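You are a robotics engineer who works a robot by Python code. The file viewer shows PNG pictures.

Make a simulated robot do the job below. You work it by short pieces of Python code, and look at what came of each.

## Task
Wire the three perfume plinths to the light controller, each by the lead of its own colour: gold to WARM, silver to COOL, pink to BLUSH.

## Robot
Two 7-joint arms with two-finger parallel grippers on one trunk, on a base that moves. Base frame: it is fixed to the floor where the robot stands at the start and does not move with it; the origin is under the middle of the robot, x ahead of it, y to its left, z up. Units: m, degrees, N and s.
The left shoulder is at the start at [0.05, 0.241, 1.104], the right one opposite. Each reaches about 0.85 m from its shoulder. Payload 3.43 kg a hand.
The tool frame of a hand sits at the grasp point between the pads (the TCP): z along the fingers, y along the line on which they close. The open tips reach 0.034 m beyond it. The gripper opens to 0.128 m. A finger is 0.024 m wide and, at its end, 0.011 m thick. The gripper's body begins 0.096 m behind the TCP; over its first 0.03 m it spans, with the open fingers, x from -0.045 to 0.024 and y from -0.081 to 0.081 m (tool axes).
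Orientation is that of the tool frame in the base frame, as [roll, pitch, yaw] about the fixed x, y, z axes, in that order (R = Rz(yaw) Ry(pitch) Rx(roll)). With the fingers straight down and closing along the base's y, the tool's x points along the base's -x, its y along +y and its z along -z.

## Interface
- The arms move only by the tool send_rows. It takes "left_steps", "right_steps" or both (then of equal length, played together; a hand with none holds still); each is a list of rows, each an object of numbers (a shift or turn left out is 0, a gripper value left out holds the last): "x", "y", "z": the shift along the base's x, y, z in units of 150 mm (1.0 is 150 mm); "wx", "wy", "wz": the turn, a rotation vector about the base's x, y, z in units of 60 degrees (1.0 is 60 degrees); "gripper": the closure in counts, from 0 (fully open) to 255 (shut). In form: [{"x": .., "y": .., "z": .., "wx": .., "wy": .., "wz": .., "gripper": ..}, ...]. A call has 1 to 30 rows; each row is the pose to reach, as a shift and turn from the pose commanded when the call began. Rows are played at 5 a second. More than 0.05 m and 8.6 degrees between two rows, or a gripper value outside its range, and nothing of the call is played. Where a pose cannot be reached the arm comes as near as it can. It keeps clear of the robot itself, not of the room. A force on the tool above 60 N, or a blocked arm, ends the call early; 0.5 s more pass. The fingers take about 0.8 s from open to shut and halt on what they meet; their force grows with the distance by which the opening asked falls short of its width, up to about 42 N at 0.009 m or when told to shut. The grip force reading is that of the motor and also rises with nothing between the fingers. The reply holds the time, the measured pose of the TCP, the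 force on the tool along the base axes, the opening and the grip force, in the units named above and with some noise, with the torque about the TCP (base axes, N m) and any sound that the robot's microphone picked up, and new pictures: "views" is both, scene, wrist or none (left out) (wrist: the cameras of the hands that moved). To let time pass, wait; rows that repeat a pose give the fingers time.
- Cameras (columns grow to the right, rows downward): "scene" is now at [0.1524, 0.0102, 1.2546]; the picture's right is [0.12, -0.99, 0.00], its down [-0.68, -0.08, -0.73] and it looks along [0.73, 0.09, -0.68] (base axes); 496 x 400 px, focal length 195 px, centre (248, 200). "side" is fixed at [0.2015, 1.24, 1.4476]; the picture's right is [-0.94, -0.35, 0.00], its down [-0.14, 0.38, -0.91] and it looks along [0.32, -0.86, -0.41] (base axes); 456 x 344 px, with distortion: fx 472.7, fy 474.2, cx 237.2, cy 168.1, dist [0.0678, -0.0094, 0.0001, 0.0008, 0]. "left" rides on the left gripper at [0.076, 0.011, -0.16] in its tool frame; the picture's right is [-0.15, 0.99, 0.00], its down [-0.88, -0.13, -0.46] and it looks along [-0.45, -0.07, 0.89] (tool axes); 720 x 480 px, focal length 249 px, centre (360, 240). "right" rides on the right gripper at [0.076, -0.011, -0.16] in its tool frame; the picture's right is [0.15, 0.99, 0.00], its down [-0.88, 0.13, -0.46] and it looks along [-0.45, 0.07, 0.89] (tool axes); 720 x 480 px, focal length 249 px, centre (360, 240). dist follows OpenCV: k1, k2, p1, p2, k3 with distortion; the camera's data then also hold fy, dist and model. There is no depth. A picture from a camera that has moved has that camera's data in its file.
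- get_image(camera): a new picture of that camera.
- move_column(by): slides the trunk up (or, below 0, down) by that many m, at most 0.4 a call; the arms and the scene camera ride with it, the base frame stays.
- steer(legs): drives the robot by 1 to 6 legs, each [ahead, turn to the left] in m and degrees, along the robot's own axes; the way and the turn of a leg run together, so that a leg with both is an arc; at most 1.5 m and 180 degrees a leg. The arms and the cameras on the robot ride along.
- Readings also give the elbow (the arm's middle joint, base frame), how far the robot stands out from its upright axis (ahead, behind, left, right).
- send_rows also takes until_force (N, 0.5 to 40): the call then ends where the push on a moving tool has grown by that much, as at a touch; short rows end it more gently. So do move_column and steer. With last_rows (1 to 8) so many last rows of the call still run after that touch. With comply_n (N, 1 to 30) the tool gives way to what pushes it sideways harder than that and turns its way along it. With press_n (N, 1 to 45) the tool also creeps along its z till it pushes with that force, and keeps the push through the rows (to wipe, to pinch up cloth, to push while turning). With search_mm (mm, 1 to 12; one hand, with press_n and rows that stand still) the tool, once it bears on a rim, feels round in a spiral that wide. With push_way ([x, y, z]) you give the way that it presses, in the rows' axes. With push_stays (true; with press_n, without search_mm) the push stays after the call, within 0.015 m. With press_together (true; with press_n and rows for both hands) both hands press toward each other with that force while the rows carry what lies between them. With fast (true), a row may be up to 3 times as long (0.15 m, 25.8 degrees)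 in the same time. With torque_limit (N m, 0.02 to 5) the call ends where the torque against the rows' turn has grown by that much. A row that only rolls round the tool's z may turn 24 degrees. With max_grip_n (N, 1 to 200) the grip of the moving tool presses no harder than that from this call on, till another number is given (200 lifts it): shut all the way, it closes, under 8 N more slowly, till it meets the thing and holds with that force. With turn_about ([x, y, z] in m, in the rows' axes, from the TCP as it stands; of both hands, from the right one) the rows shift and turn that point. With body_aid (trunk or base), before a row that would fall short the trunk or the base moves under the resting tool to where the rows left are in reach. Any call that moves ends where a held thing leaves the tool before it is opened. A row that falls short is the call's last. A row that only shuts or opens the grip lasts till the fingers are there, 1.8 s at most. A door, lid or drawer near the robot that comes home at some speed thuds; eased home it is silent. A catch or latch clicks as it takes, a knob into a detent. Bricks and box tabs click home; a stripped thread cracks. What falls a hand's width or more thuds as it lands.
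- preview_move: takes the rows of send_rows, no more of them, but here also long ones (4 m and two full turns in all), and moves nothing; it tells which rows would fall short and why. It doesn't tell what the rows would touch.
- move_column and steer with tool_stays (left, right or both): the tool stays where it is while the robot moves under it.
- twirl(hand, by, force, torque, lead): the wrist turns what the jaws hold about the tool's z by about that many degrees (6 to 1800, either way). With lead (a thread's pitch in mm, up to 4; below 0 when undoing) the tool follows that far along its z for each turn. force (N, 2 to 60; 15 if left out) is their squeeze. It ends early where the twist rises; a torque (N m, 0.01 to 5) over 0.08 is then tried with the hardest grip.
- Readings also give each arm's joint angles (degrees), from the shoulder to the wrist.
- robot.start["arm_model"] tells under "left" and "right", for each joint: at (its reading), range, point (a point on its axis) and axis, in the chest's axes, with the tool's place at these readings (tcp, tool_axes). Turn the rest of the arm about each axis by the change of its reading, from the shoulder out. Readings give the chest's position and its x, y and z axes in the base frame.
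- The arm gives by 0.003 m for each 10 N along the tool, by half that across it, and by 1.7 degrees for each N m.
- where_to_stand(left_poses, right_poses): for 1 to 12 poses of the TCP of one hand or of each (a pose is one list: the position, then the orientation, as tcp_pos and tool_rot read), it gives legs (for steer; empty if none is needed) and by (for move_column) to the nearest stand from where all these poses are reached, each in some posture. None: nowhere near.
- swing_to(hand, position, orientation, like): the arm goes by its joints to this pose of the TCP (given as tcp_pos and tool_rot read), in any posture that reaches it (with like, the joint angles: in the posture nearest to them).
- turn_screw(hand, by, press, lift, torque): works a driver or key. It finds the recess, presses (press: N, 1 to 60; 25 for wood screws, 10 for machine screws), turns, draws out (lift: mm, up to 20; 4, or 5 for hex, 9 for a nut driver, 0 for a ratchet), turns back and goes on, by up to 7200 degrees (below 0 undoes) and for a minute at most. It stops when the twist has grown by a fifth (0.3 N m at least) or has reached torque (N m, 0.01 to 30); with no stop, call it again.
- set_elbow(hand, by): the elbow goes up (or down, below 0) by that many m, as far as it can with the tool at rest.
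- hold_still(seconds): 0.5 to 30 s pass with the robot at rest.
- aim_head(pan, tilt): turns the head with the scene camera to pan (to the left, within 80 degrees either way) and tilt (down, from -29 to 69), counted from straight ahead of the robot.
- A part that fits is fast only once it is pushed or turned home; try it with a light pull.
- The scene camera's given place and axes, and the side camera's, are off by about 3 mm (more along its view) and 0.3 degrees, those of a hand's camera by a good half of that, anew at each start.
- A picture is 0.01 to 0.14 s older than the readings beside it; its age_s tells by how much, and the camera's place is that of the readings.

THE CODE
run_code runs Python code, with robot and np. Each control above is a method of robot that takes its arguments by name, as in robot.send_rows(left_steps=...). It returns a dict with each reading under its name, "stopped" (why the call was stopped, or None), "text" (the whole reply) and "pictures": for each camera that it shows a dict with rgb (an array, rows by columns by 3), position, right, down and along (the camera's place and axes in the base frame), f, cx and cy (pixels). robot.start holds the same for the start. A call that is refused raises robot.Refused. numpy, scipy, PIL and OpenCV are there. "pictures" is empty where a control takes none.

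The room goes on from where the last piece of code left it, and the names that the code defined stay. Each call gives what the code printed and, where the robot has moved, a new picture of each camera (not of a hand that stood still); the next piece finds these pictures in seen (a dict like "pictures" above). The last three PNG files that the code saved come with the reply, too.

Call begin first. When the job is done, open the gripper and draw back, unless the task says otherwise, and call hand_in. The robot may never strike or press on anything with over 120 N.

Request:
begin()

```text
The code runs in /workdir/runs/start0.
time: 0.0
left_tcp_pos: [0.3273, 0.2941, 1.1603]
left_tool_rot: [180.0, 0.0, -179.9]
left_wrist_force: [-0.2, 0.1, 0.2]
left_moment: [0.02, 0.02, -0.02]
left_grip_width: 0.1281
left_gripper_force: 0.1
left_joint angles: [-8.9, 130.7, 43.6, 103.9, -42.0, 103.8, -140.4]
left_elbow: [0.0963, 0.4671, 1.3111]
right_tcp_pos: [0.3636, -0.08, 1.0884]
right_tool_rot: [180.0, 0.0, 179.9]
right_wrist_force: [-0.4, 0.7, 0.1]
right_moment: [0.01, -0.01, 0.01]
right_grip_width: 0.1278
right_gripper_force: 0.0
right_joint angles: [105.8, 23.2, -66.3, 101.5, -67.8, 115.2, -93.5]
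right_elbow: [0.3289, -0.3467, 1.191]
trunk travel left (down, up): [-0.275, 0.126]
robot x, y, heading: [0.0014, 0.0013, -0.1]
stands out: [0.409, 0.28, 0.542, 0.411]
chest position: [-0.0001, 0.0005, 1.1043]
chest axes: [[1.0, 0.0, 0.0], [0.0, 1.0, 0.0], [0.0, 0.0, 1.0]]
head pan, tilt: [7.0, 42.9]
at 0 s; pictures: scene, right, left, side
```

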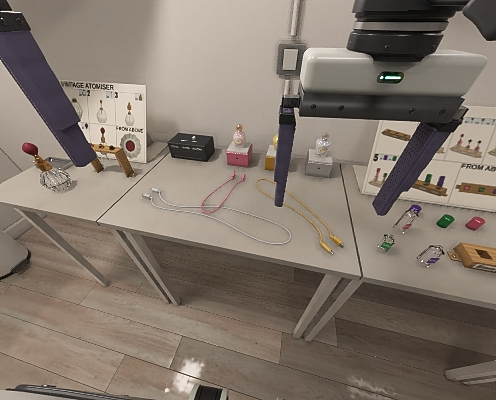

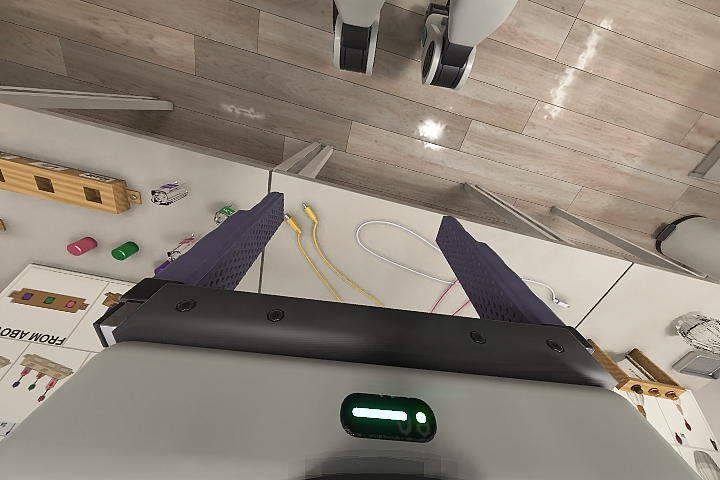

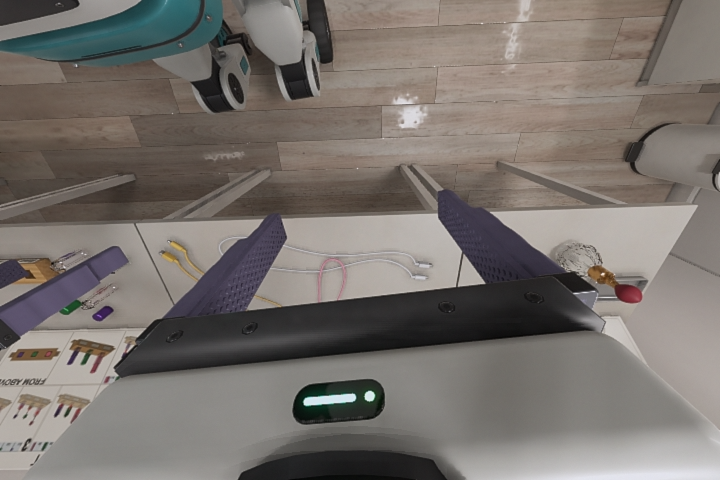

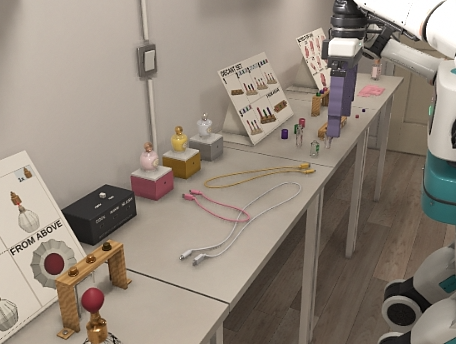

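```python
from PIL import Image
import cv2
print(robot.start.keys())
P=robot.start['pictures']
for k,v in P.items():
    print(k,{a:b for a,b in v.items() if a!='rgb'})
def crop(im,box,s,name):
    a=Image.fromarray(im).crop(box)
    a=a.resize((int(a.width*s),int(a.height*s)),Image.LANCZOS); a.save(name)
crop(P['scene']['rgb'],(100,100,380,290),4,'a.png')
crop(P['side']['rgb'],(40,90,340,290),4,'b.png')
print(robot.start['arm_model'])
```

```text
dict_keys(['stopped', 'text', 'time', 'left_tcp_pos', 'left_tool_rot', 'left_wrist_force', 'left_moment', 'left_grip_width', 'left_gripper_force', 'left_joint angles', 'left_elbow', 'right_tcp_pos', 'right_tool_rot', 'right_wrist_force', 'right_moment', 'right_grip_width', 'right_gripper_force', 'right_joint angles', 'right_elbow', 'trunk travel left (down, up)', 'robot x, y, heading', 'stands out', 'chest position', 'chest axes', 'head pan, tilt', 'pictures', 'arm_model'])
scene {'position': array([0.1524, 0.0102, 1.2546]), 'right': array([ 0.1222, -0.9925,  0.    ]), 'down': array([-0.6753, -0.0831, -0.7328]), 'along': array([ 0.7273,  0.0895, -0.6804]), 'f': 195.1, 'cx': 248.0, 'cy': 200.0, 'age_s': 0.036}
right {'position': array([ 0.288 , -0.0907,  1.2496]), 'right': array([-1.435e-01,  9.896e-01, -6.000e-04]), 'down': array([0.8813, 0.1281, 0.4549]), 'along': array([ 0.4503,  0.0648, -0.8906]), 'f': 249.2, 'cx': 360.0, 'cy': 240.0, 'age_s': 0.038}
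left {'position': array([0.2507, 0.3049, 1.3204]), 'right': array([0.1469, 0.9891, 0.0011]), 'down': array([ 0.8807, -0.1313,  0.4551]), 'along': array([ 0.4503, -0.0658, -0.8905]), 'f': 249.2, 'cx': 360.0, 'cy': 240.0, 'age_s': 0.028}
side {'position': array([0.2015, 1.24  , 1.4476]), 'right': array([-0.9383, -0.3459,  0.    ]), 'down': array([-0.1417,  0.3843, -0.9123]), 'along': array([ 0.3155, -0.856 , -0.4096]), 'f': 472.7, 'cx': 237.2, 'cy': 168.1, 'fy': 474.2, 'dist': array([ 0.0678, -0.0094,  0.0001,  0.0008,  0.    ]), 'model': 'radial', 'age_s': 0.037}
{'left': {'at': [-8.94, 130.67, 43.63, 103.9, -41.96, 103.76, -140.43], 'range': [[-66.0, 170.0], [-23.0, 147.0], [-147.0, 147.0], [2.0, 144.0], [-164.0, 164.0], [-115.0, 115.0], [-172.0, 172.0]], 'point': [[0.05, 0.1768, 0.0], [0.05, 0.2412, 0.0], [0.0594, 0.3117, 0.0599], [0.0973, 0.4673, 0.2077], [0.175, 0.4204, 0.245], [0.3277, 0.2942, 0.2935], [0.3277, 0.2942, 0.2385]], 'axis': [[0.0, -1.0, 0.0], [0.9878, 0.0, -0.1554], [-0.1013, -0.7584, -0.6438], [0.5963, 0.4718, -0.6495], [-0.7487, 0.6187, -0.238], [0.637, 0.7708, -0.0002], [0.0001, 0.0002, 1.0]], 'slides': [False, False, False, False, False, False, False], 'tcp': [0.3277, 0.2942, 0.0575], 'tool_axes': [[-1.0, 0.0, 0.0001], [0.0, 1.0, -0.0002], [-0.0001, -0.0002, -1.0]]}, 'right': {'at': [105.77, 23.2, -66.28, 101.52, -67.8, 115.16, -93.48], 'range': [[-66.0, 170.0], [-23.0, 147.0], [-147.0, 147.0], [2.0, 144.0], [-164.0, 164.0], [-115.0, 115.0], [-172.0, 172.0]], 'point': [[0.05, -0.1767, 0.0], [0.05, -0.2411, 0.0], [0.1323, -0.2778, 0.0232], [0.329, -0.3465, 0.0871], [0.3527, -0.2641, 0.1348], [0.3642, -0.0799, 0.2216], [0.3641, -0.0798, 0.1666]], 'axis': [[0.0, -1.0, 0.0], [0.2717, 0.0, -0.9624], [0.8845, -0.394, 0.2497], [-0.4013, -0.3698, 0.838], [0.0564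, 0.9032, 0.4255], [-0.9981, 0.0621, 0.0004], [-0.0004, 0.0004, -1.0]], 'slides': [False, False, False, False, False, False, False], 'tcp': [0.3641, -0.0798, -0.0144], 'tool_axes': [[-1.0, 0.0014, 0.0004], [0.0014, 1.0, 0.0004], [-0.0004, 0.0004, -1.0]]}}
at 0 s; pictures: a.png, b.png
```

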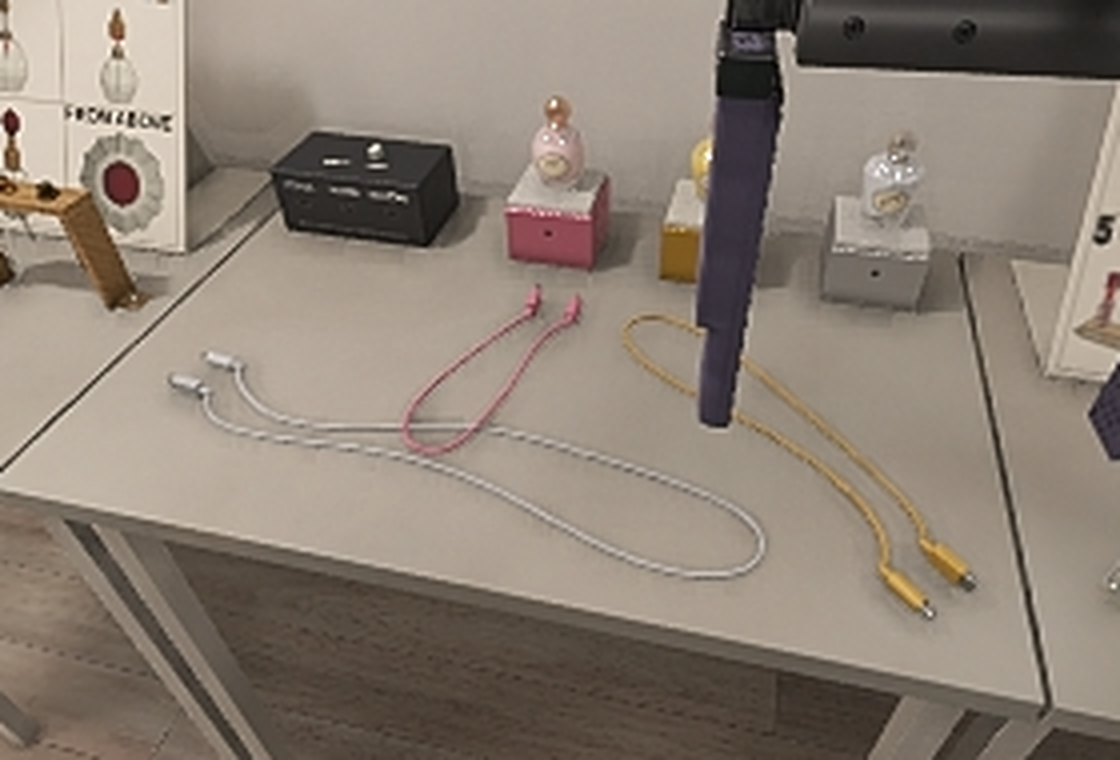

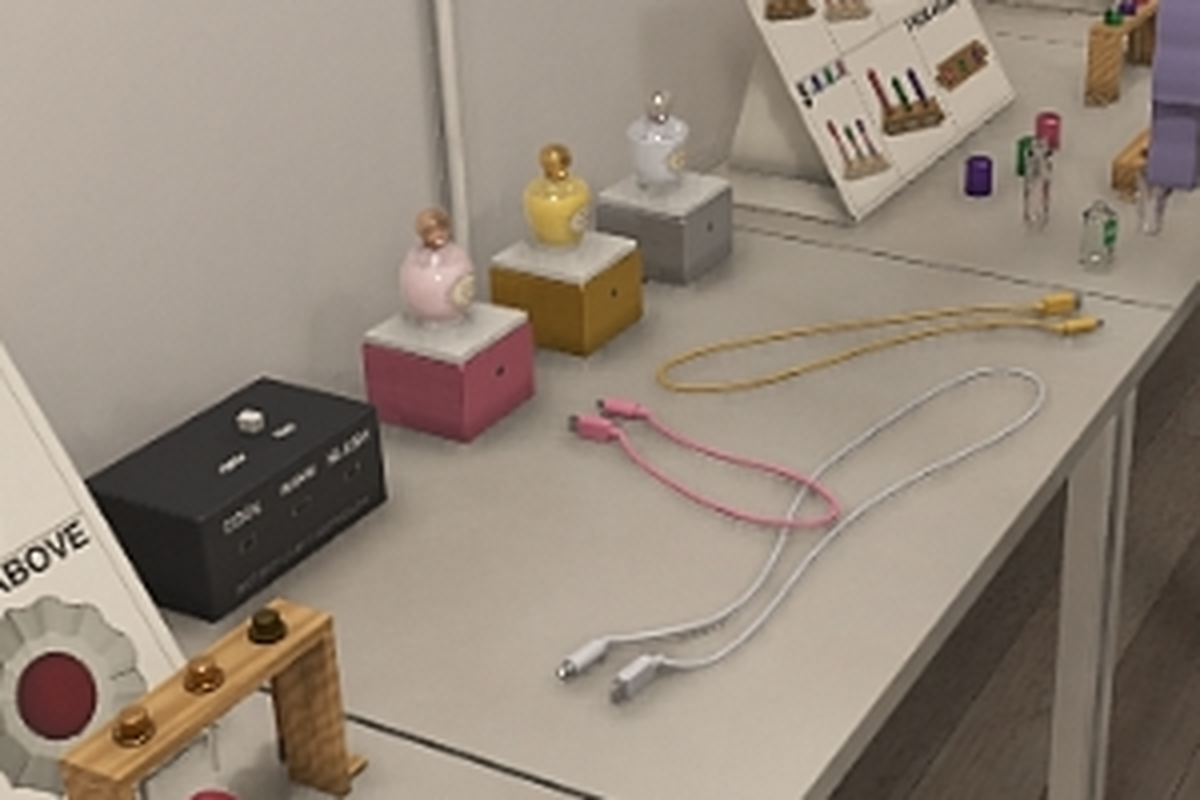

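```python
from scipy.spatial.transform import Rotation as Rot
def ray(c,u,v):
    if 'dist' in c:
        K=np.array([[c['f'],0,c['cx']],[0,c['fy'],c['cy']],[0,0,1]])
        x,y=cv2.undistortPoints(np.array([[[u,v]]],float),K,np.array(c['dist']))[0,0]
    else:
        x=(u-c['cx'])/c['f'];y=(v-c['cy'])/c['f']
    d=np.array(c['right'])*x+np.array(c['down'])*y+np.array(c['along'])
    return np.array(c['position']),d/np.linalg.norm(d)
def proj(c,p):
    d=np.array(p)-c['position']
    x,y,z=d@c['right'],d@c['down'],d@c['along']
    x/=z;y/=z
    if 'dist' in c:
        k=c['dist'];r2=x*x+y*y;s=1+k[0]*r2+k[1]*r2*r2
        return np.array([c['cx']+c['f']*x*s,c['cy']+c['fy']*y*s])
    return np.array([c['cx']+c['f']*x,c['cy']+c['f']*y])
def tri(obs):
    A=np.zeros((3,3));b=np.zeros(3)
    for c,u,v in obs:
        o,d=ray(c,u,v);M=np.eye(3)-np.outer(d,d);A+=M;b+=M@o
    p=np.linalg.solve(A,b)
    return p.round(4),[ (proj(c,p)-[u,v]).round(1).tolist() for c,u,v in obs]
def onz(c,u,v,z):
    o,d=ray(c,u,v);return (o+d*(z-o[2])/d[2]).round(4)
S=P['scene'];D=P['side']
def s_(x,y):return (S,100+x/4,100+y/4)
def d_(x,y):return (D,40+x/4,90+y/4)
for n,a,b in [('pinkhole',(548,233),(501,371)),('silverhole',(875,273),(712,227)),('pinkcorner FL bottom',(510,260),(466,441)),('pinkFR bottom',(590,268),(533,395)),('ctrl FL bottom',(289,230),(212,619)),('ctrl FR bottom',(429,245),(386,501)),('ctrl FL top',(273,170),(203,521)),('ctrl FR top',(423,186),(375,404)),('switch',(375,150),(250,418)),('gold barrel',(930,612),(1100,322)),('silver tip',(205,357),(560,673))]:
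    print(n,tri([s_(*a),d_(*b)]))
```

```text
pinkhole (array([0.8333, 0.1392, 0.8404]), [[-0.1, 0.4], [-0.3, -0.5]])
silverhole (array([ 0.7964, -0.1774,  0.8419]), [[-0.2, 0.6], [-0.3, -0.6]])
pinkcorner FL bottom (array([0.8408, 0.1823, 0.8016]), [[-0.0, 0.2], [-0.1, -0.2]])
pinkFR bottom (array([0.832 , 0.0965, 0.8018]), [[-0.1, 0.6], [-0.4, -0.8]])
ctrl FL bottom (array([0.8717, 0.439 , 0.8017]), [[0.0, -0.0], [-0.1, 0.1]])
ctrl FR bottom (array([0.8529, 0.2741, 0.8022]), [[-0.2, 0.8], [-0.7, -1.1]])
ctrl FL top (array([0.8706, 0.4371, 0.8717]), [[-0.1, 0.5], [-0.5, -0.8]])
ctrl FR top (array([0.8555, 0.2705, 0.8722]), [[-0.1, 0.4], [-0.3, -0.6]])
switch (array([0.9063, 0.3356, 0.8839]), [[-0.0, 0.3], [-0.3, -0.4]])
gold barrel (array([ 0.4531, -0.1736,  0.8066]), [[-0.2, 1.1], [-0.6, -0.6]])
silver tip (array([0.6456, 0.4215, 0.8052]), [[-0.1, 0.2], [-0.2, -0.2]])
at 0 s; pictures: none, as the robot has not moved
```

```python
for n,a in [('front left',(0,490)),('front right',(1045,705)),('back right',(962,257)),('back left',(275,170)),('left seam',(0,470))]:
    print(n,onz(*s_(*a),0.80))
for n,a in [('silv1',(205,357)),('silv2',(170,380)),('pink1',(537,288)),('pink2',(577,297)),('gold1',(930,612)),('gold2',(972,585))]:
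    print(n,onz(*s_(*a),0.805))
r=robot.aim_head(pan=0,tilt=69)
crop(r['pictures']['scene']['rgb'],(0,0,496,400),2.5,'a.png')
print(r['text'])
```

```text
front left [0.4833 0.5052 0.8   ]
front right [ 0.4036 -0.2339  0.8   ]
back right [ 0.909  -0.2943  0.8   ]
back left [1.0105 0.5164 0.8   ]
left seam [0.5021 0.5189 0.8   ]
silv1 [0.6469 0.422  0.805 ]
silv2 [0.6135 0.4372 0.805 ]
pink1 [0.7899 0.1441 0.805 ]
pink2 [0.7795 0.1023 0.805 ]
gold1 [ 0.4575 -0.1753  0.805 ]
gold2 [ 0.4823 -0.2075  0.805 ]
time: 1.3
left_tcp_pos: [0.3273, 0.2941, 1.1603]
left_tool_rot: [180.0, 0.0, -179.9]
left_wrist_force: [-0.1, -0.2, 0.6]
left_moment: [0.01, 0.03, -0.02]
left_grip_width: 0.1281
left_gripper_force: 0.0
left_joint angles: [-8.9, 130.7, 43.6, 103.9, -42.0, 103.8, -140.4]
left_elbow: [0.0963, 0.4671, 1.3111]
right_tcp_pos: [0.3636, -0.08, 1.0884]
right_tool_rot: [180.0, 0.0, 179.9]
right_wrist_force: [-0.1, 0.5, 0.4]
right_moment: [0.02, -0.01, 0.0]
right_grip_width: 0.1278
right_gripper_force: 0.0
right_joint angles: [105.8, 23.2, -66.3, 101.5, -67.8, 115.2, -93.5]
right_elbow: [0.3289, -0.3467, 1.191]
trunk travel left (down, up): [-0.275, 0.126]
robot x, y, heading: [0.0014, 0.0013, -0.1]
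stands out: [0.409, 0.28, 0.542, 0.411]
chest position: [-0.0001, 0.0005, 1.1044]
chest axes: [[1.0, 0.0, 0.0], [0.0, 1.0, 0.0], [0.0, 0.0, 1.0]]
head pan, tilt: [-0.1, 68.8]
at 1 s; pictures: scene, side, a.png
```

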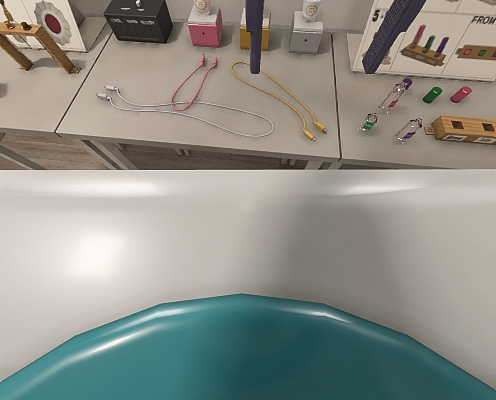

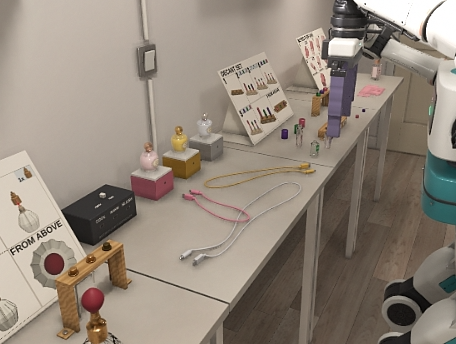

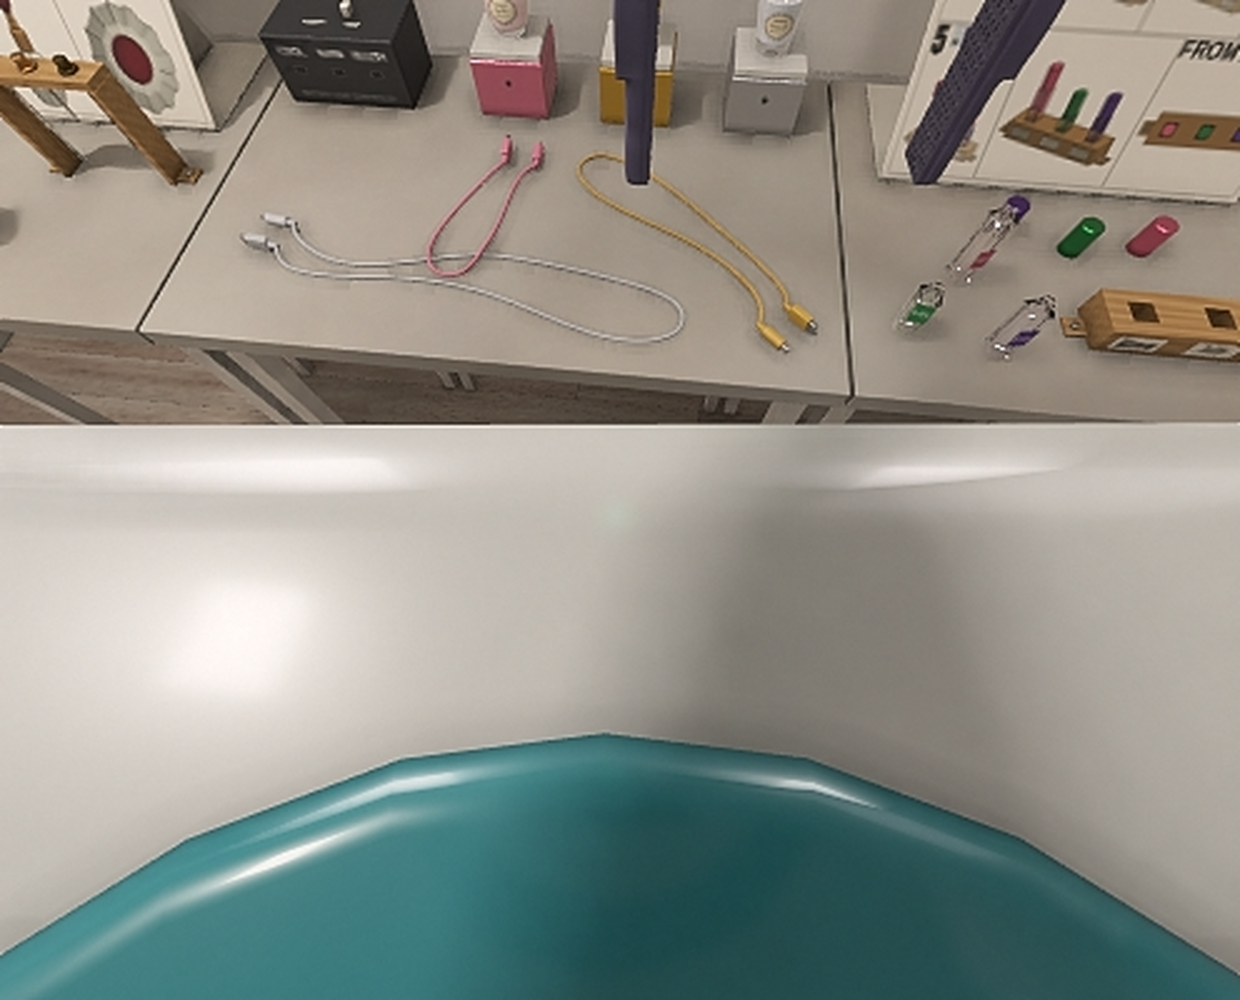

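```python
def ony(c,u,v,y):
    o,d=ray(c,u,v);return (o+d*(y-o[1])/d[1]).round(3)
for uv in [(423,200),(428,150),(428,120),(382,300),(382,312)]:
    print(uv,ony(D,*uv,0.0),ony(D,*uv,0.15))
th=np.radians(-6.2)
N=np.array([np.cos(th),np.sin(th),0]);U=np.array([-np.sin(th),np.cos(th),0]);Z=np.array([0,0,1.])
def T2W(n,u,z):return N*n+U*u+Z*z
def W2T(p):p=np.array(p);return np.array([p@N,p@U,p[2]]).round(4)
for p in [[0.8333,0.1392,0.8404],[0.7964,-0.1774,0.8419],[0.8717,0.439,0.8017],[0.8529,0.2741,0.8022],[0.4036,-0.2339,.8],[0.4833,0.5052,.8],[1.0105,0.5164,0.8]]:print(W2T(p))
L=[list(T2W(0.79,u,0.87))+[180,0,173.8] for u in (0.23,0.40,0.50)]
Rr=[list(T2W(0.79,u,0.87))+[180,0,173.8] for u in (-0.09,0.07)]
print(robot.where_to_stand(left_poses=L,right_poses=Rr))
crop(D['rgb'],(300,0,456,344),3,'a.png')
```

```text
(423, 200) [0.126 0.    0.843] [0.135 0.15  0.916]
(428, 150) [0.136 0.    0.986] [0.144 0.15  1.042]
(428, 120) [0.148 0.    1.066] [0.155 0.15  1.112]
(382, 300) [0.191 0.    0.49 ] [0.192 0.15  0.606]
(382, 312) [0.186 0.    0.446] [0.188 0.15  0.567]
[0.8134 0.2284 0.8404]
[ 0.8109 -0.0904  0.8419]
[0.8192 0.5306 0.8017]
[0.8183 0.3646 0.8022]
[ 0.4265 -0.1889  0.8   ]
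[0.4259 0.5544 0.8   ]
[0.9488 0.6225 0.8   ]
{'stopped': None, 'text': 'legs: [[0.0, 26.6], [0.3354, 0.0], [0.0, -26.6]]\nby: 0.0', 'legs': [[0.0, 26.6], [0.3354, 0.0], [0.0, -26.6]], 'by': 0.0, 'pictures': {}}
at 1 s; pictures: scene, side, a.png
```

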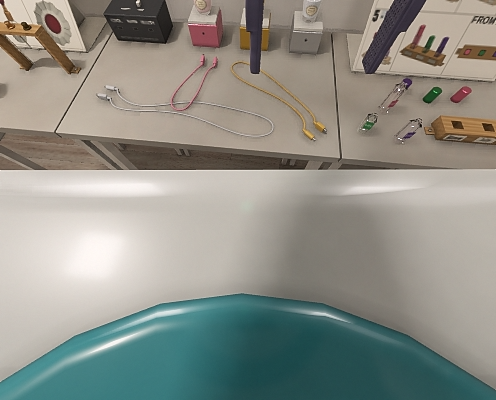

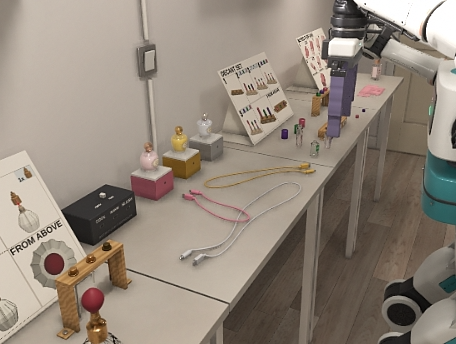

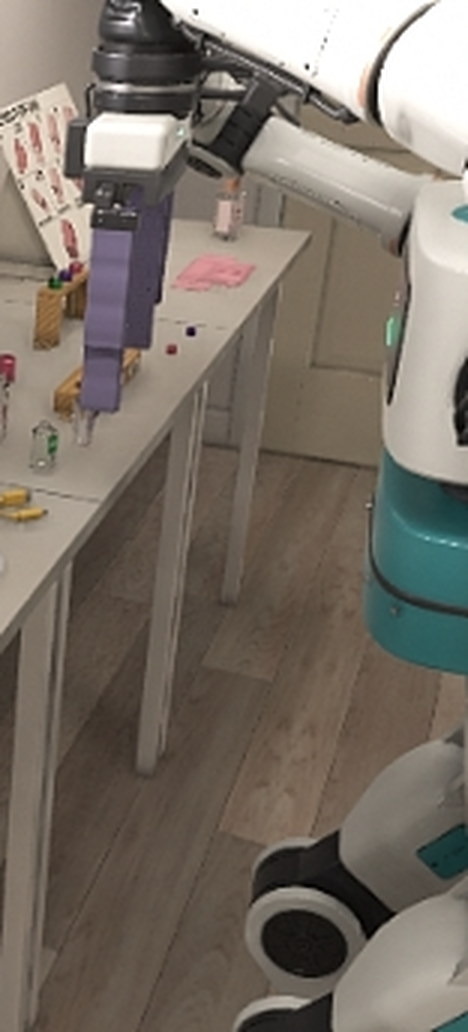

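```python
robot.aim_head(pan=0,tilt=45)
r=robot.steer(legs=[[0,60],[0.22,0],[0,-66.2],[0.10,0]])
print(r['text'])
x,y,h=r['robot x, y, heading'];print(W2T([x,y,0]))
```

```text
time: 10.9
left_tcp_pos: [0.5688, 0.4363, 1.1594]
left_tool_rot: [-179.9, 0.0, 173.5]
left_wrist_force: [0.2, 0.5, 0.0]
left_moment: [0.01, 0.0, 0.0]
left_grip_width: 0.1281
left_gripper_force: 0.0
left_joint angles: [-9.0, 130.7, 43.6, 103.9, -41.9, 103.7, -140.4]
left_elbow: [0.3558, 0.6326, 1.3134]
right_tcp_pos: [0.5631, 0.0627, 1.0896]
right_tool_rot: [179.9, 0.0, 173.5]
right_wrist_force: [0.0, -0.5, 0.1]
right_moment: [0.02, 0.03, 0.02]
right_grip_width: 0.1278
right_gripper_force: 0.0
right_joint angles: [105.7, 23.1, -66.3, 101.5, -67.9, 115.2, -93.5]
right_elbow: [0.495, -0.1983, 1.1929]
trunk travel left (down, up): [-0.275, 0.126]
robot x, y, heading: [0.2093, 0.1845, -6.4]
stands out: [0.41, 0.28, 0.542, 0.411]
chest position: [0.2101, 0.1824, 1.1036]
chest axes: [[0.9937, -0.1124, -0.0003], [0.1124, 0.9937, 0.0], [0.0003, 0.0, 1.0]]
head pan, tilt: [-0.1, 45.1]
[0.1881 0.206  0.    ]
at 11 s; pictures: scene, right, left, side
```

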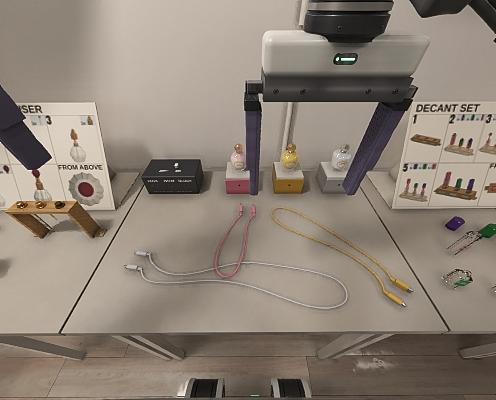

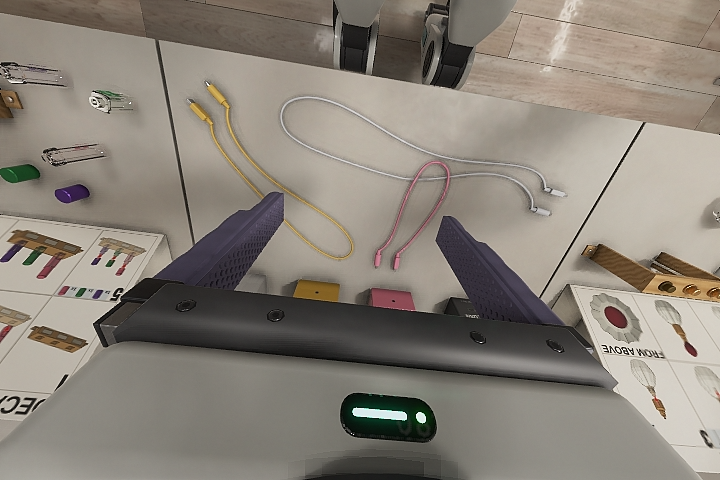

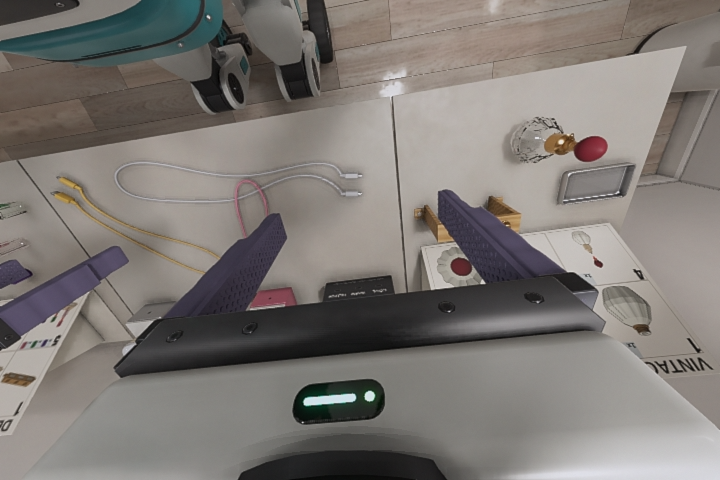

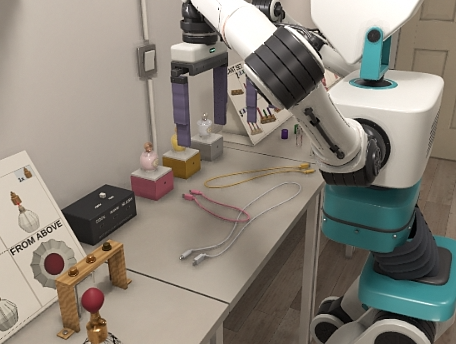

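```python
last=r
def upd(r):
    global last
    last=r; return r
def pose(h,r=None):
    r=r or last
    return np.array(r[h+'_tcp_pos'],float),Rot.from_euler('xyz',r[h+'_tool_rot'],degrees=True)
R0=Rot.from_matrix(np.array([-N,U,-Z]).T)
def Rt(yaw=0,tilt=0,roll=0):
    # yaw about Z from table normal, tilt fingers forward, roll about forward axis
    return Rot.from_rotvec(Z*np.radians(yaw))*Rot.from_rotvec(N*np.radians(roll))*Rot.from_rotvec(-U*np.radians(tilt))*R0
def mkrows(dp,rv,step=0.03,astep=7,grip=None,nmin=1):
    n=int(max(nmin,np.ceil(np.linalg.norm(dp)/step),np.ceil(np.degrees(np.linalg.norm(rv))/astep)))
    rows=[]
    for i in range(1,n+1):
        f=i/n;d=dp*f/0.15;w=np.degrees(rv)*f/60
        row=dict(x=float(d[0]),y=float(d[1]),z=float(d[2]),wx=float(w[0]),wy=float(w[1]),wz=float(w[2]))
        if grip is not None:row['gripper']=grip
        rows.append(row)
    return rows
def rowsto(h,p,R=None,**k):
    p0,Ra=pose(h)
    rv=(R*Ra.inv()).as_rotvec() if R is not None else np.zeros(3)
    return mkrows(np.array(p)-p0,rv,**k)
def prev(h,p,R=None):
    return robot.preview_move(**{h+'_steps':rowsto(h,p,R,step=0.04,astep=8)})['text']
def st(h,r=None):
    r=r or last
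    p,R=pose(h,r);f=np.array(r[h+'_wrist_force'])
    print(h,'T',W2T(p),'rot',r[h+'_tool_rot'],'F',W2T(f).round(1),'M',W2T(r[h+'_moment']).round(2),'w',r[h+'_grip_width'],'gf',r[h+'_gripper_force'],'stop',r['stopped'],'elb',W2T(r[h+'_elbow']).round(2),'q',r[h+'_joint angles'])
def extra(r):
    keys=('time','left_','right_','trunk travel','robot x','stands out','chest','head pan')
    ls=[l for l in r['text'].split('\n') if not l.startswith(keys)]
    if ls:print('  >>',' | '.join(ls))
def go(h,p,R=None,step=0.03,astep=7,grip=None,**k):
    rows=rowsto(h,p,R,step=step,astep=astep,grip=grip)
    r=upd(robot.send_rows(**{h+'_steps':rows},**k));st(h);extra(r);return r
def rel(h,dn=0,du=0,dz=0,rv=np.zeros(3),step=0.02,astep=7,grip=None,nmin=1,hold=0,**k):
    rows=mkrows(T2W(dn,du,dz),np.array(rv),step=step,astep=astep,grip=grip,nmin=nmin)
    rows+= [rows[-1]]*hold
    r=upd(robot.send_rows(**{h+'_steps':rows},**k));st(h);extra(r);return r
def img(c):
    r=robot.get_image(camera=c);return r['pictures'][c]
print(prev('left',T2W(0.72,0.447,0.95),Rt(0,50)))
print(prev('left',T2W(0.79,0.447,0.87),Rt(0,0)))
print(prev('left',T2W(0.79,0.447,0.87),Rt(0,30)))
print(prev('right',T2W(0.79,0.07,0.87),Rt(0,30)))
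print(prev('right',T2W(0.79,0.07,0.87),Rt(0,0)))
```

```text
every row is in reach
left hand would fall short: row 9, 10 (row 9: joint 1, 2 at its end (1 is at the shoulder); short by 0.017 m and 0.0 degrees; another posture of the arm reaches the last pose; with body_aid the robot looks for a place from which the rows are in reach)
every row is in reach
every row is in reach
every row is in reach
at 11 s; pictures: scene, side
```

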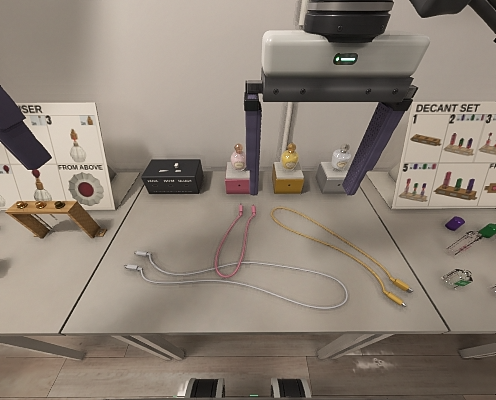

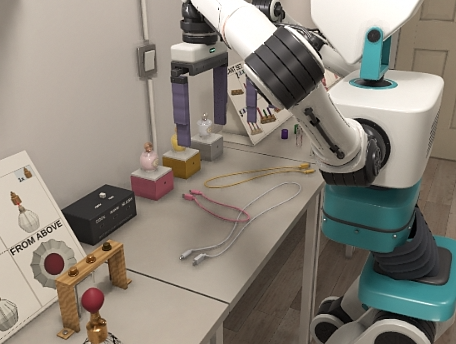

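```python
from scipy.optimize import least_squares
AM=robot.start['arm_model']
def fk(h,q,r=None):
    r=r or last
    m=AM[h];R=np.eye(3);t=np.zeros(3);pts=[]
    for i in range(7):
        a=np.array(m['axis'][i]);a/=np.linalg.norm(a);p=np.array(m['point'][i])
        pts.append(R@p+t)
        Ri=Rot.from_rotvec(a*np.radians(q[i]-m['at'][i])).as_matrix()
        t=t+R@(p-Ri@p);R=R@Ri
    C=np.array(r['chest axes']).T;c=np.array(r['chest position'])
    return C@(R@np.array(m['tcp'])+t)+c,Rot.from_matrix(C@R@np.array(m['tool_axes']).T),[C@p+c for p in pts]
for h in('left','right'):
    p,R,pts=fk(h,last[h+'_joint angles']);print(p,R.as_euler('xyz',degrees=True),pts[3],last[h+'_tcp_pos'],last[h+'_elbow'])
def ik(h,p,R,q0,w=0.0005):
    rg=np.array(AM[h]['range'])
    def f(q):
        a,b,_=fk(h,q);return np.r_[(a-p)*100,(b*R.inv()).as_rotvec()*20,(q-q0)*w]
    s=least_squares(f,np.clip(q0,rg[:,0]+1,rg[:,1]-1),bounds=(rg[:,0],rg[:,1]))
    return s.x.round(0),np.linalg.norm(s.fun[:6]).round(2),W2T(fk(h,s.x)[2][3]).round(2)
rng=np.random.default_rng(0)
rg=np.array(AM['left']['range'])
for i in range(14):
    q0=rg[:,0]+(rg[:,1]-rg[:,0])*rng.random(7)
    print(ik('left',T2W(0.76,0.447,0.87),Rt(0,25),q0))
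```

```text
[0.56889262 0.43759875 1.1606308 ] [-1.79937150e+02 -9.65147355e-02  1.73576976e+02] [0.3596026  0.63568657 1.31133119] [0.5688, 0.4363, 1.1594] [0.3558, 0.6326, 1.3134]
[0.56311522 0.06246465 1.08857013] [-1.79939599e+02 -3.73917197e-02  1.73518312e+02] [ 0.49844823 -0.19841931  1.19030408] [0.5631, 0.0627, 1.0896] [0.495, -0.1983, 1.1929]
(array([ 120.,   39., -147.,   81.,  -36.,   38.,  172.]), np.float64(9.13), array([0.46, 0.63, 1.21]))
(array([126., -23., 147.,  95., -99., -43., -63.]), np.float64(2.79), array([0.48, 0.33, 1.26]))
(array([126., -23., 147.,  95., -99., -43., -63.]), np.float64(2.79), array([0.48, 0.33, 1.26]))
(array([-46., 147.,  12.,  99., -22.,  14., 172.]), np.float64(6.6), array([0.44, 0.61, 1.27]))
(array([  37.,    7.,    5.,  100., -164.,  112.,  172.]), np.float64(4.67), array([0.44, 0.48, 0.87]))
(array([ -63.,  138.,   49.,  101.,  -97.,   51., -119.]), np.float64(0.0), array([0.46, 0.64, 1.2 ]))
(array([  70.,   48.,  -67.,  101., -121.,   84., -131.]), np.float64(0.0), array([0.45, 0.66, 1.04]))
(array([ 107.,   47., -116.,  101., -103.,   60., -121.]), np.float64(0.0), array([0.46, 0.66, 1.16]))
(array([ 104.,   47., -113.,  101., -104.,   62., -122.]), np.float64(0.0), array([0.46, 0.66, 1.15]))
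(array([  38.,    7.,   -6.,  101.,    9., -113.,    8.]), np.float64(0.0), array([0.45, 0.48, 0.87]))
(array([-53., 147.,  33., 101.,  92., -39.,  61.]), np.float64(0.0), array([0.46, 0.6 , 1.25]))
(array([ 111.,   45., -122.,  101., -101.,   56., -120.]), np.float64(0.0), array([0.46, 0.65, 1.18]))
(array([  37.,    7.,    5.,  100., -164.,  112.,  172.]), np.float64(4.67), array([0.44, 0.48, 0.87]))
(array([ 57.,  42., -49., 101.,  51., -93.,  43.]), np.float64(0.0), array([0.45, 0.64, 0.98]))
at 11 s; pictures: none, as the robot has not moved
```

```python
p=T2W(0.68,0.447,1.02);R=Rt(0,35)
q,e,el=ik('left',p,R,np.array([95,47,-100,101,-104,62,-122.]));print(q,e,el)
r=upd(robot.swing_to(hand='left',position=[float(a) for a in p],orientation=[float(a) for a in R.as_euler('xyz',degrees=True)],like=[float(a) for a in q]));st('left');extra(r)
```

```text
[ 112.   61.  -93.  124. -103.   82. -116.] 0.0 [0.4  0.71 1.17]
left T [0.6807 0.4476 1.0213] rot [-179.9, 35.2, 173.6] F [ 0. -1. -1.] M [0.03 0.03 0.01] w 0.1281 gf 0.1 stop None elb [0.4  0.71 1.16] q [108.1, 61.1, -88.3, 123.8, -104.3, 83.6, -116.5]
at 15 s; pictures: scene, left, side
```

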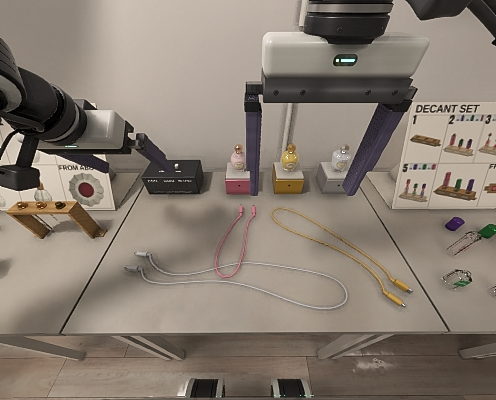

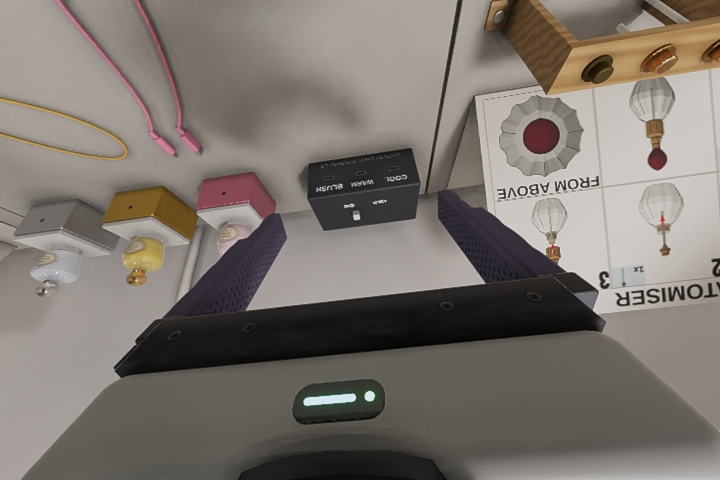

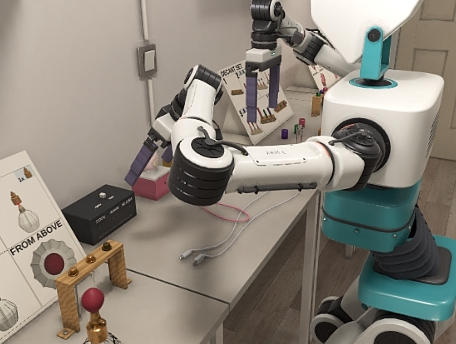

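```python
print(prev('left',T2W(0.85,0.447,0.94),Rt(0,68)))
go('left',T2W(0.78,0.447,0.97),Rt(0,68))
A1=img('left')
go('left',T2W(0.85,0.447,0.94),Rt(0,68))
A2=img('left')
def cropr(im,box,s,name,rot=True):
    a=Image.fromarray(im).crop(box)
    a=a.resize((int(a.width*s),int(a.height*s)),Image.BICUBIC)
    if rot:a=a.rotate(180)
    a.save(name)
cropr(A2['rgb'],(160,0,560,240),3.5,'a.png')
```

```text
every row is in reach
left T [0.7788 0.4468 0.9679] rot [-179.4, 67.7, 174.7] F [ 0.1 -0.1  0. ] M [-0.05  0.05  0.03] w 0.1281 gf 0.0 stop None elb [0.41 0.7  1.11] q [94.7, 60.0, -103.4, 123.7, -162.7, 62.9, -90.9]
  >> left joints allow a turn about the tool's z of: [80.0, -280.0]
left T [0.8447 0.4455 0.9441] rot [-179.6, 67.9, 174.2] F [-0.2 -0.3  0.1] M [0.01 0.03 0.  ] w 0.1281 gf 0.0 stop None elb [0.45 0.68 1.1 ] q [91.5, 52.2, -104.4, 107.7, -165.0, 53.8, -89.8]
  >> left hand out of reach, approached as far as the arm can: row 3 (row 3: joint 5 at its end (1 is at the shoulder); short by 0.009 m and 1.0 degrees) | left joints allow a turn about the tool's z of: [90.0, -280.0]
at 18 s; pictures: scene, left, side, a.png
```

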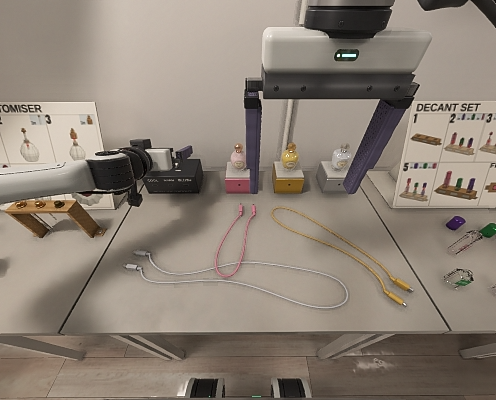

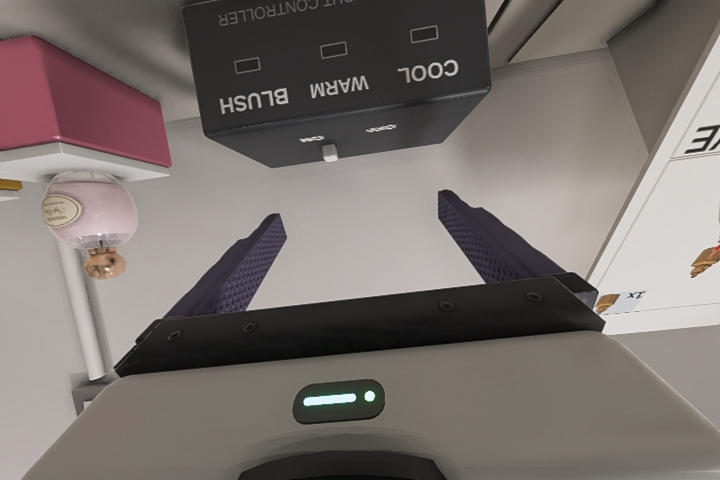

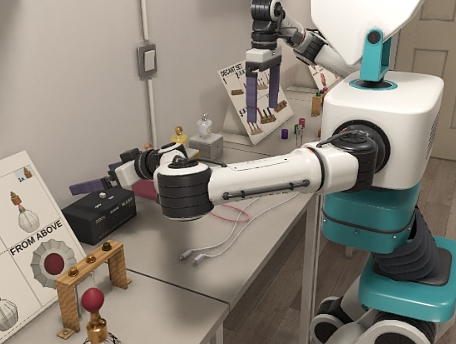

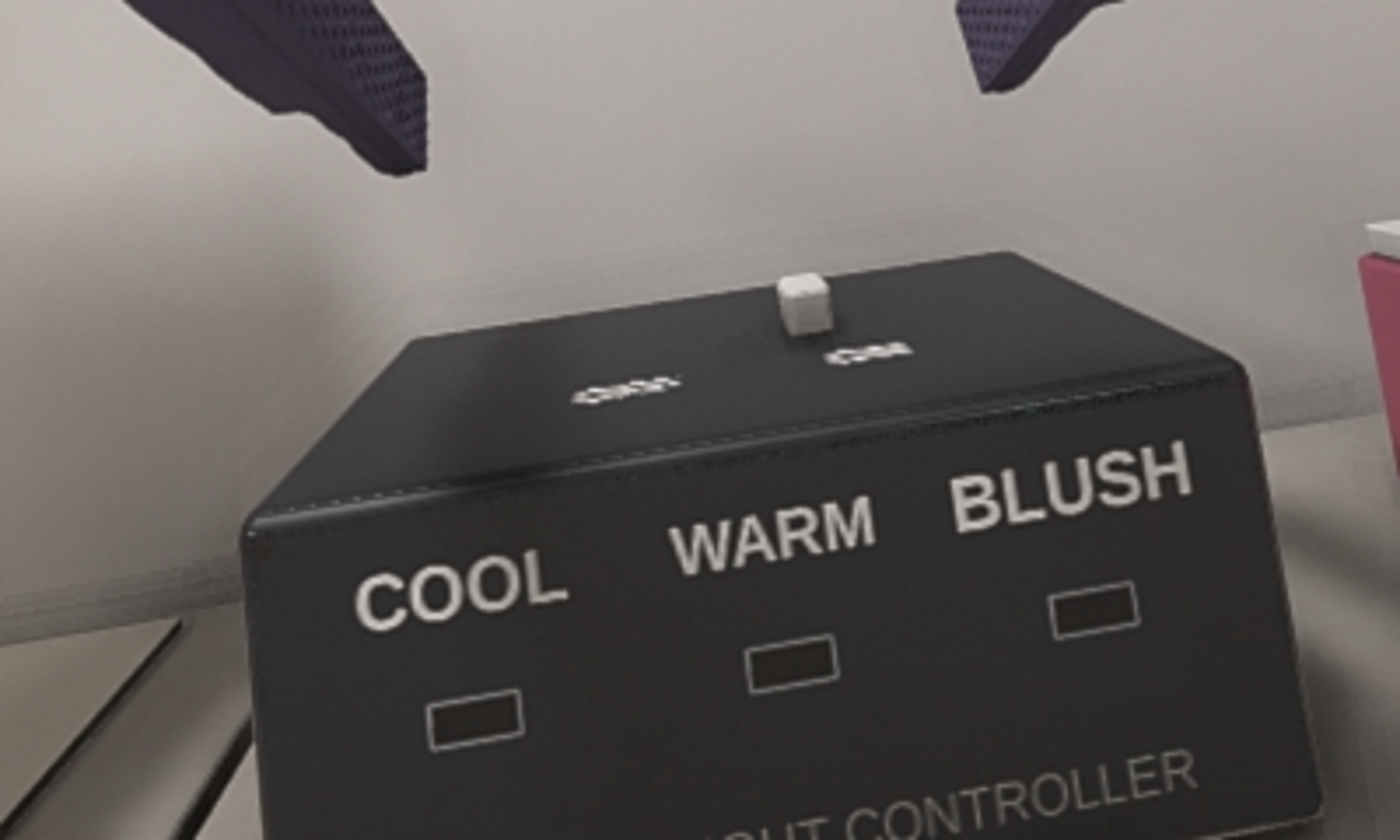

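```python
def avgimg(c,n=4):
    ims=[img(c) for i in range(n)]
    o=dict(ims[0]);o['rgb']=np.mean([i['rgb'].astype(float) for i in ims],0).round().astype(np.uint8)
    for k in('position','right','down','along'):o[k]=np.mean([i[k] for i in ims],0)
    return o
A2=avgimg('left',6)
e=np.clip((A2['rgb'].astype(float)-15)*3.5,0,255).astype(np.uint8)
cropr(e,(220,10,460,90),6,'a.png')
cropr(A1['rgb'],(220,0,480,160),5,'b.png')
print(A2['position'],A1['position'])
```

```text
[0.713  0.3832 0.9332] [0.6494 0.3881 0.959 ]
at 18 s; pictures: a.png, b.png
```

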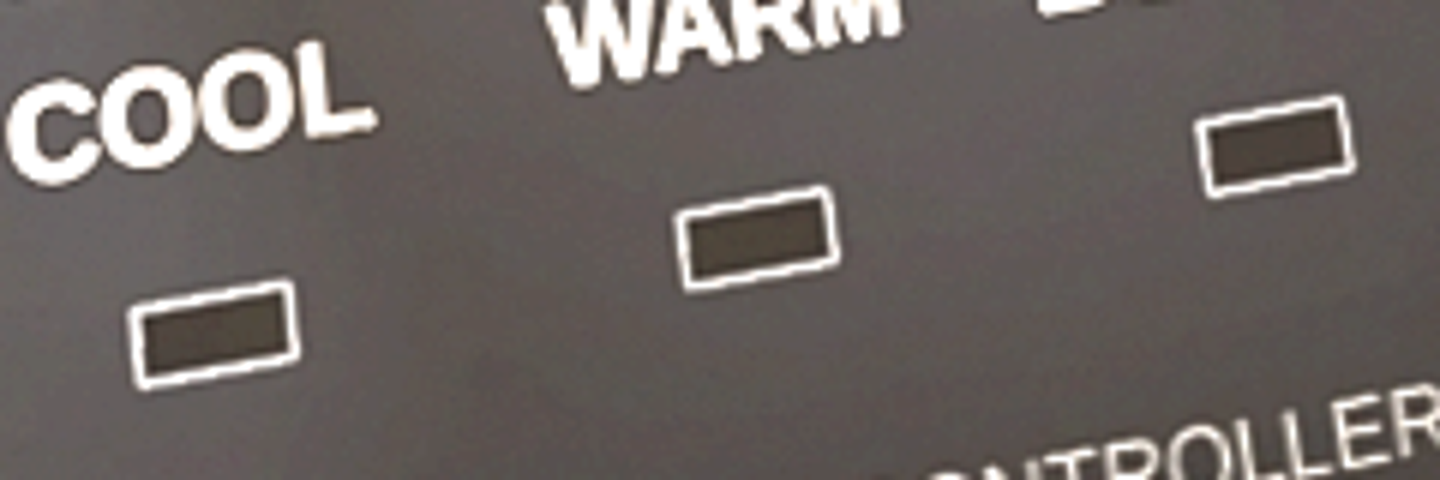

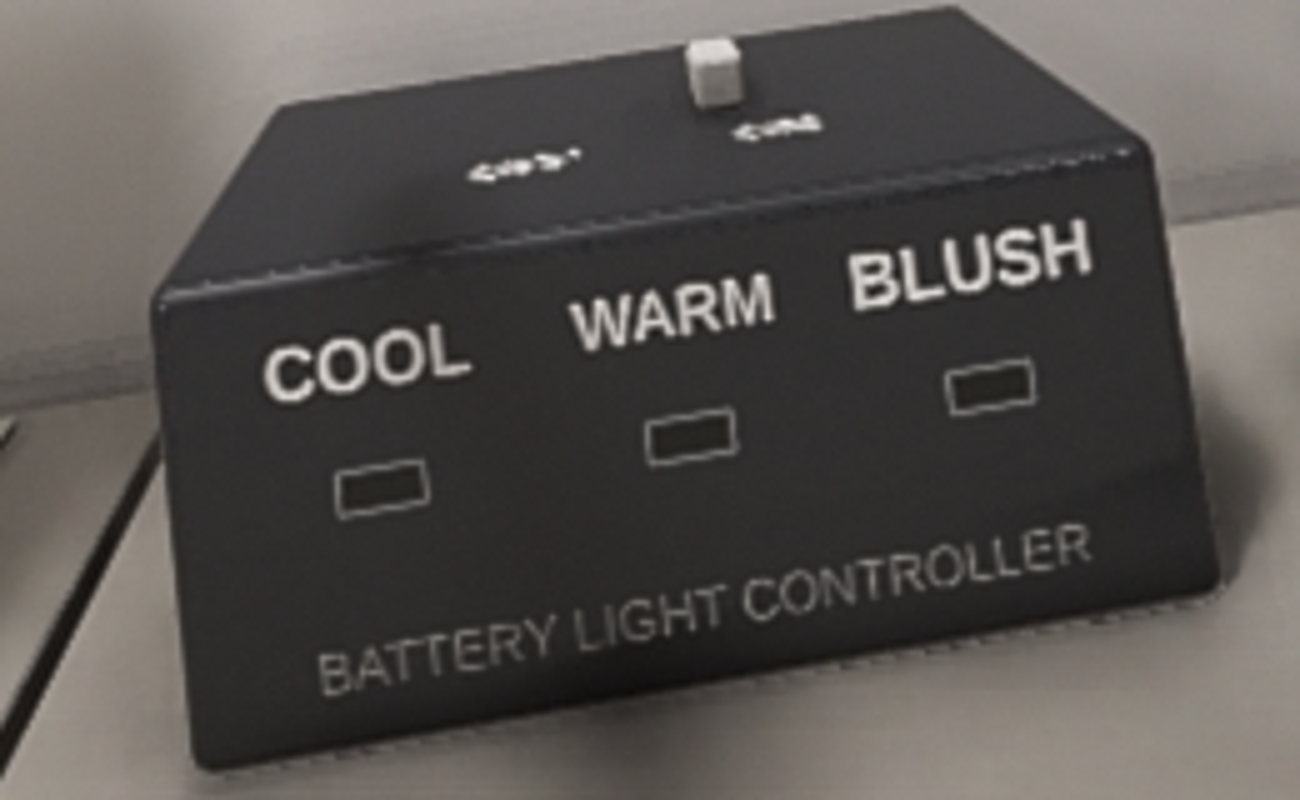

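```python
def unr(box,s,x,y):  # pixel in rotated crop -> image coords (pixel-centre convention: continuous, origin at corner)
    return box[2]-x/s, box[3]-y/s
b2=(220,10,460,90);b1=(220,0,480,160)
c2={'COOL':[(131,310),(291,282),(298,357),(140,388)],'WARM':[(677,215),(828,188),(838,261),(687,290)],'BLUSH':[(1197,122),(1342,97),(1353,170),(1210,197)]}
c1={'COOL':[(337,477),(425,462),(429,503),(341,519)],'WARM':[(646,424),(732,409),(736,450),(650,466)],'BLUSH':[(947,373),(1030,359),(1035,400),(952,415)]}
for k in c2:
    ps=[]
    for a,b in zip(c2[k],c1[k]):
        p,e=tri([(A2,*unr(b2,6,*a)),(A1,*unr(b1,5,*b))]);ps.append(W2T(p))
    print(k,np.array(ps).tolist(),e)
go('left',T2W(0.76,0.447,0.97),Rt(0,55))
go('left',T2W(0.73,0.447,0.90),Rt(0,55))
A3=avgimg('left',4)
cropr(A3['rgb'],(240,110,480,270),5,'a.png')
```

```text
COOL [[0.7949, 0.4989, 0.8536], [0.7933, 0.486, 0.8546], [0.7938, 0.4862, 0.8487], [0.7957, 0.4992, 0.8473]] [[0.0, 0.0], [-0.1, -0.1]]
WARM [[0.7936, 0.4547, 0.8544], [0.803, 0.4412, 0.8489], [0.8007, 0.4416, 0.8444], [0.7945, 0.4548, 0.8481]] [[-1.4, 0.4], [0.9, -0.3]]
BLUSH [[0.8153, 0.4041, 0.8417], [0.8141, 0.3903, 0.8423], [0.8123, 0.3912, 0.837], [0.8115, 0.4053, 0.8374]] [[-0.6, 2.0], [0.5, -1.4]]
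left T [0.7585 0.4461 0.9707] rot [179.6, 54.8, 173.2] F [-0.8  0.7  0. ] M [ 0.01 -0.01  0.03] w 0.1281 gf 0.1 stop None elb [0.41 0.7  1.13] q [102.0, 60.1, -102.7, 123.3, -139.6, 64.8, -102.5]
  >> left joints allow a turn about the tool's z of: [90.0, -330.0]
left T [0.7296 0.4498 0.9001] rot [179.6, 54.8, 173.3] F [-0.6 -0.5  0.2] M [ 0.02 -0.01  0.01] w 0.1281 gf 0.0 stop None elb [0.4  0.71 1.11] q [92.9, 62.2, -107.6, 128.0, -155.2, 63.9, -93.0]
  >> left joints allow a turn about the tool's z of: [100.0, -310.0]
at 20 s; pictures: scene, left, side, a.png
```

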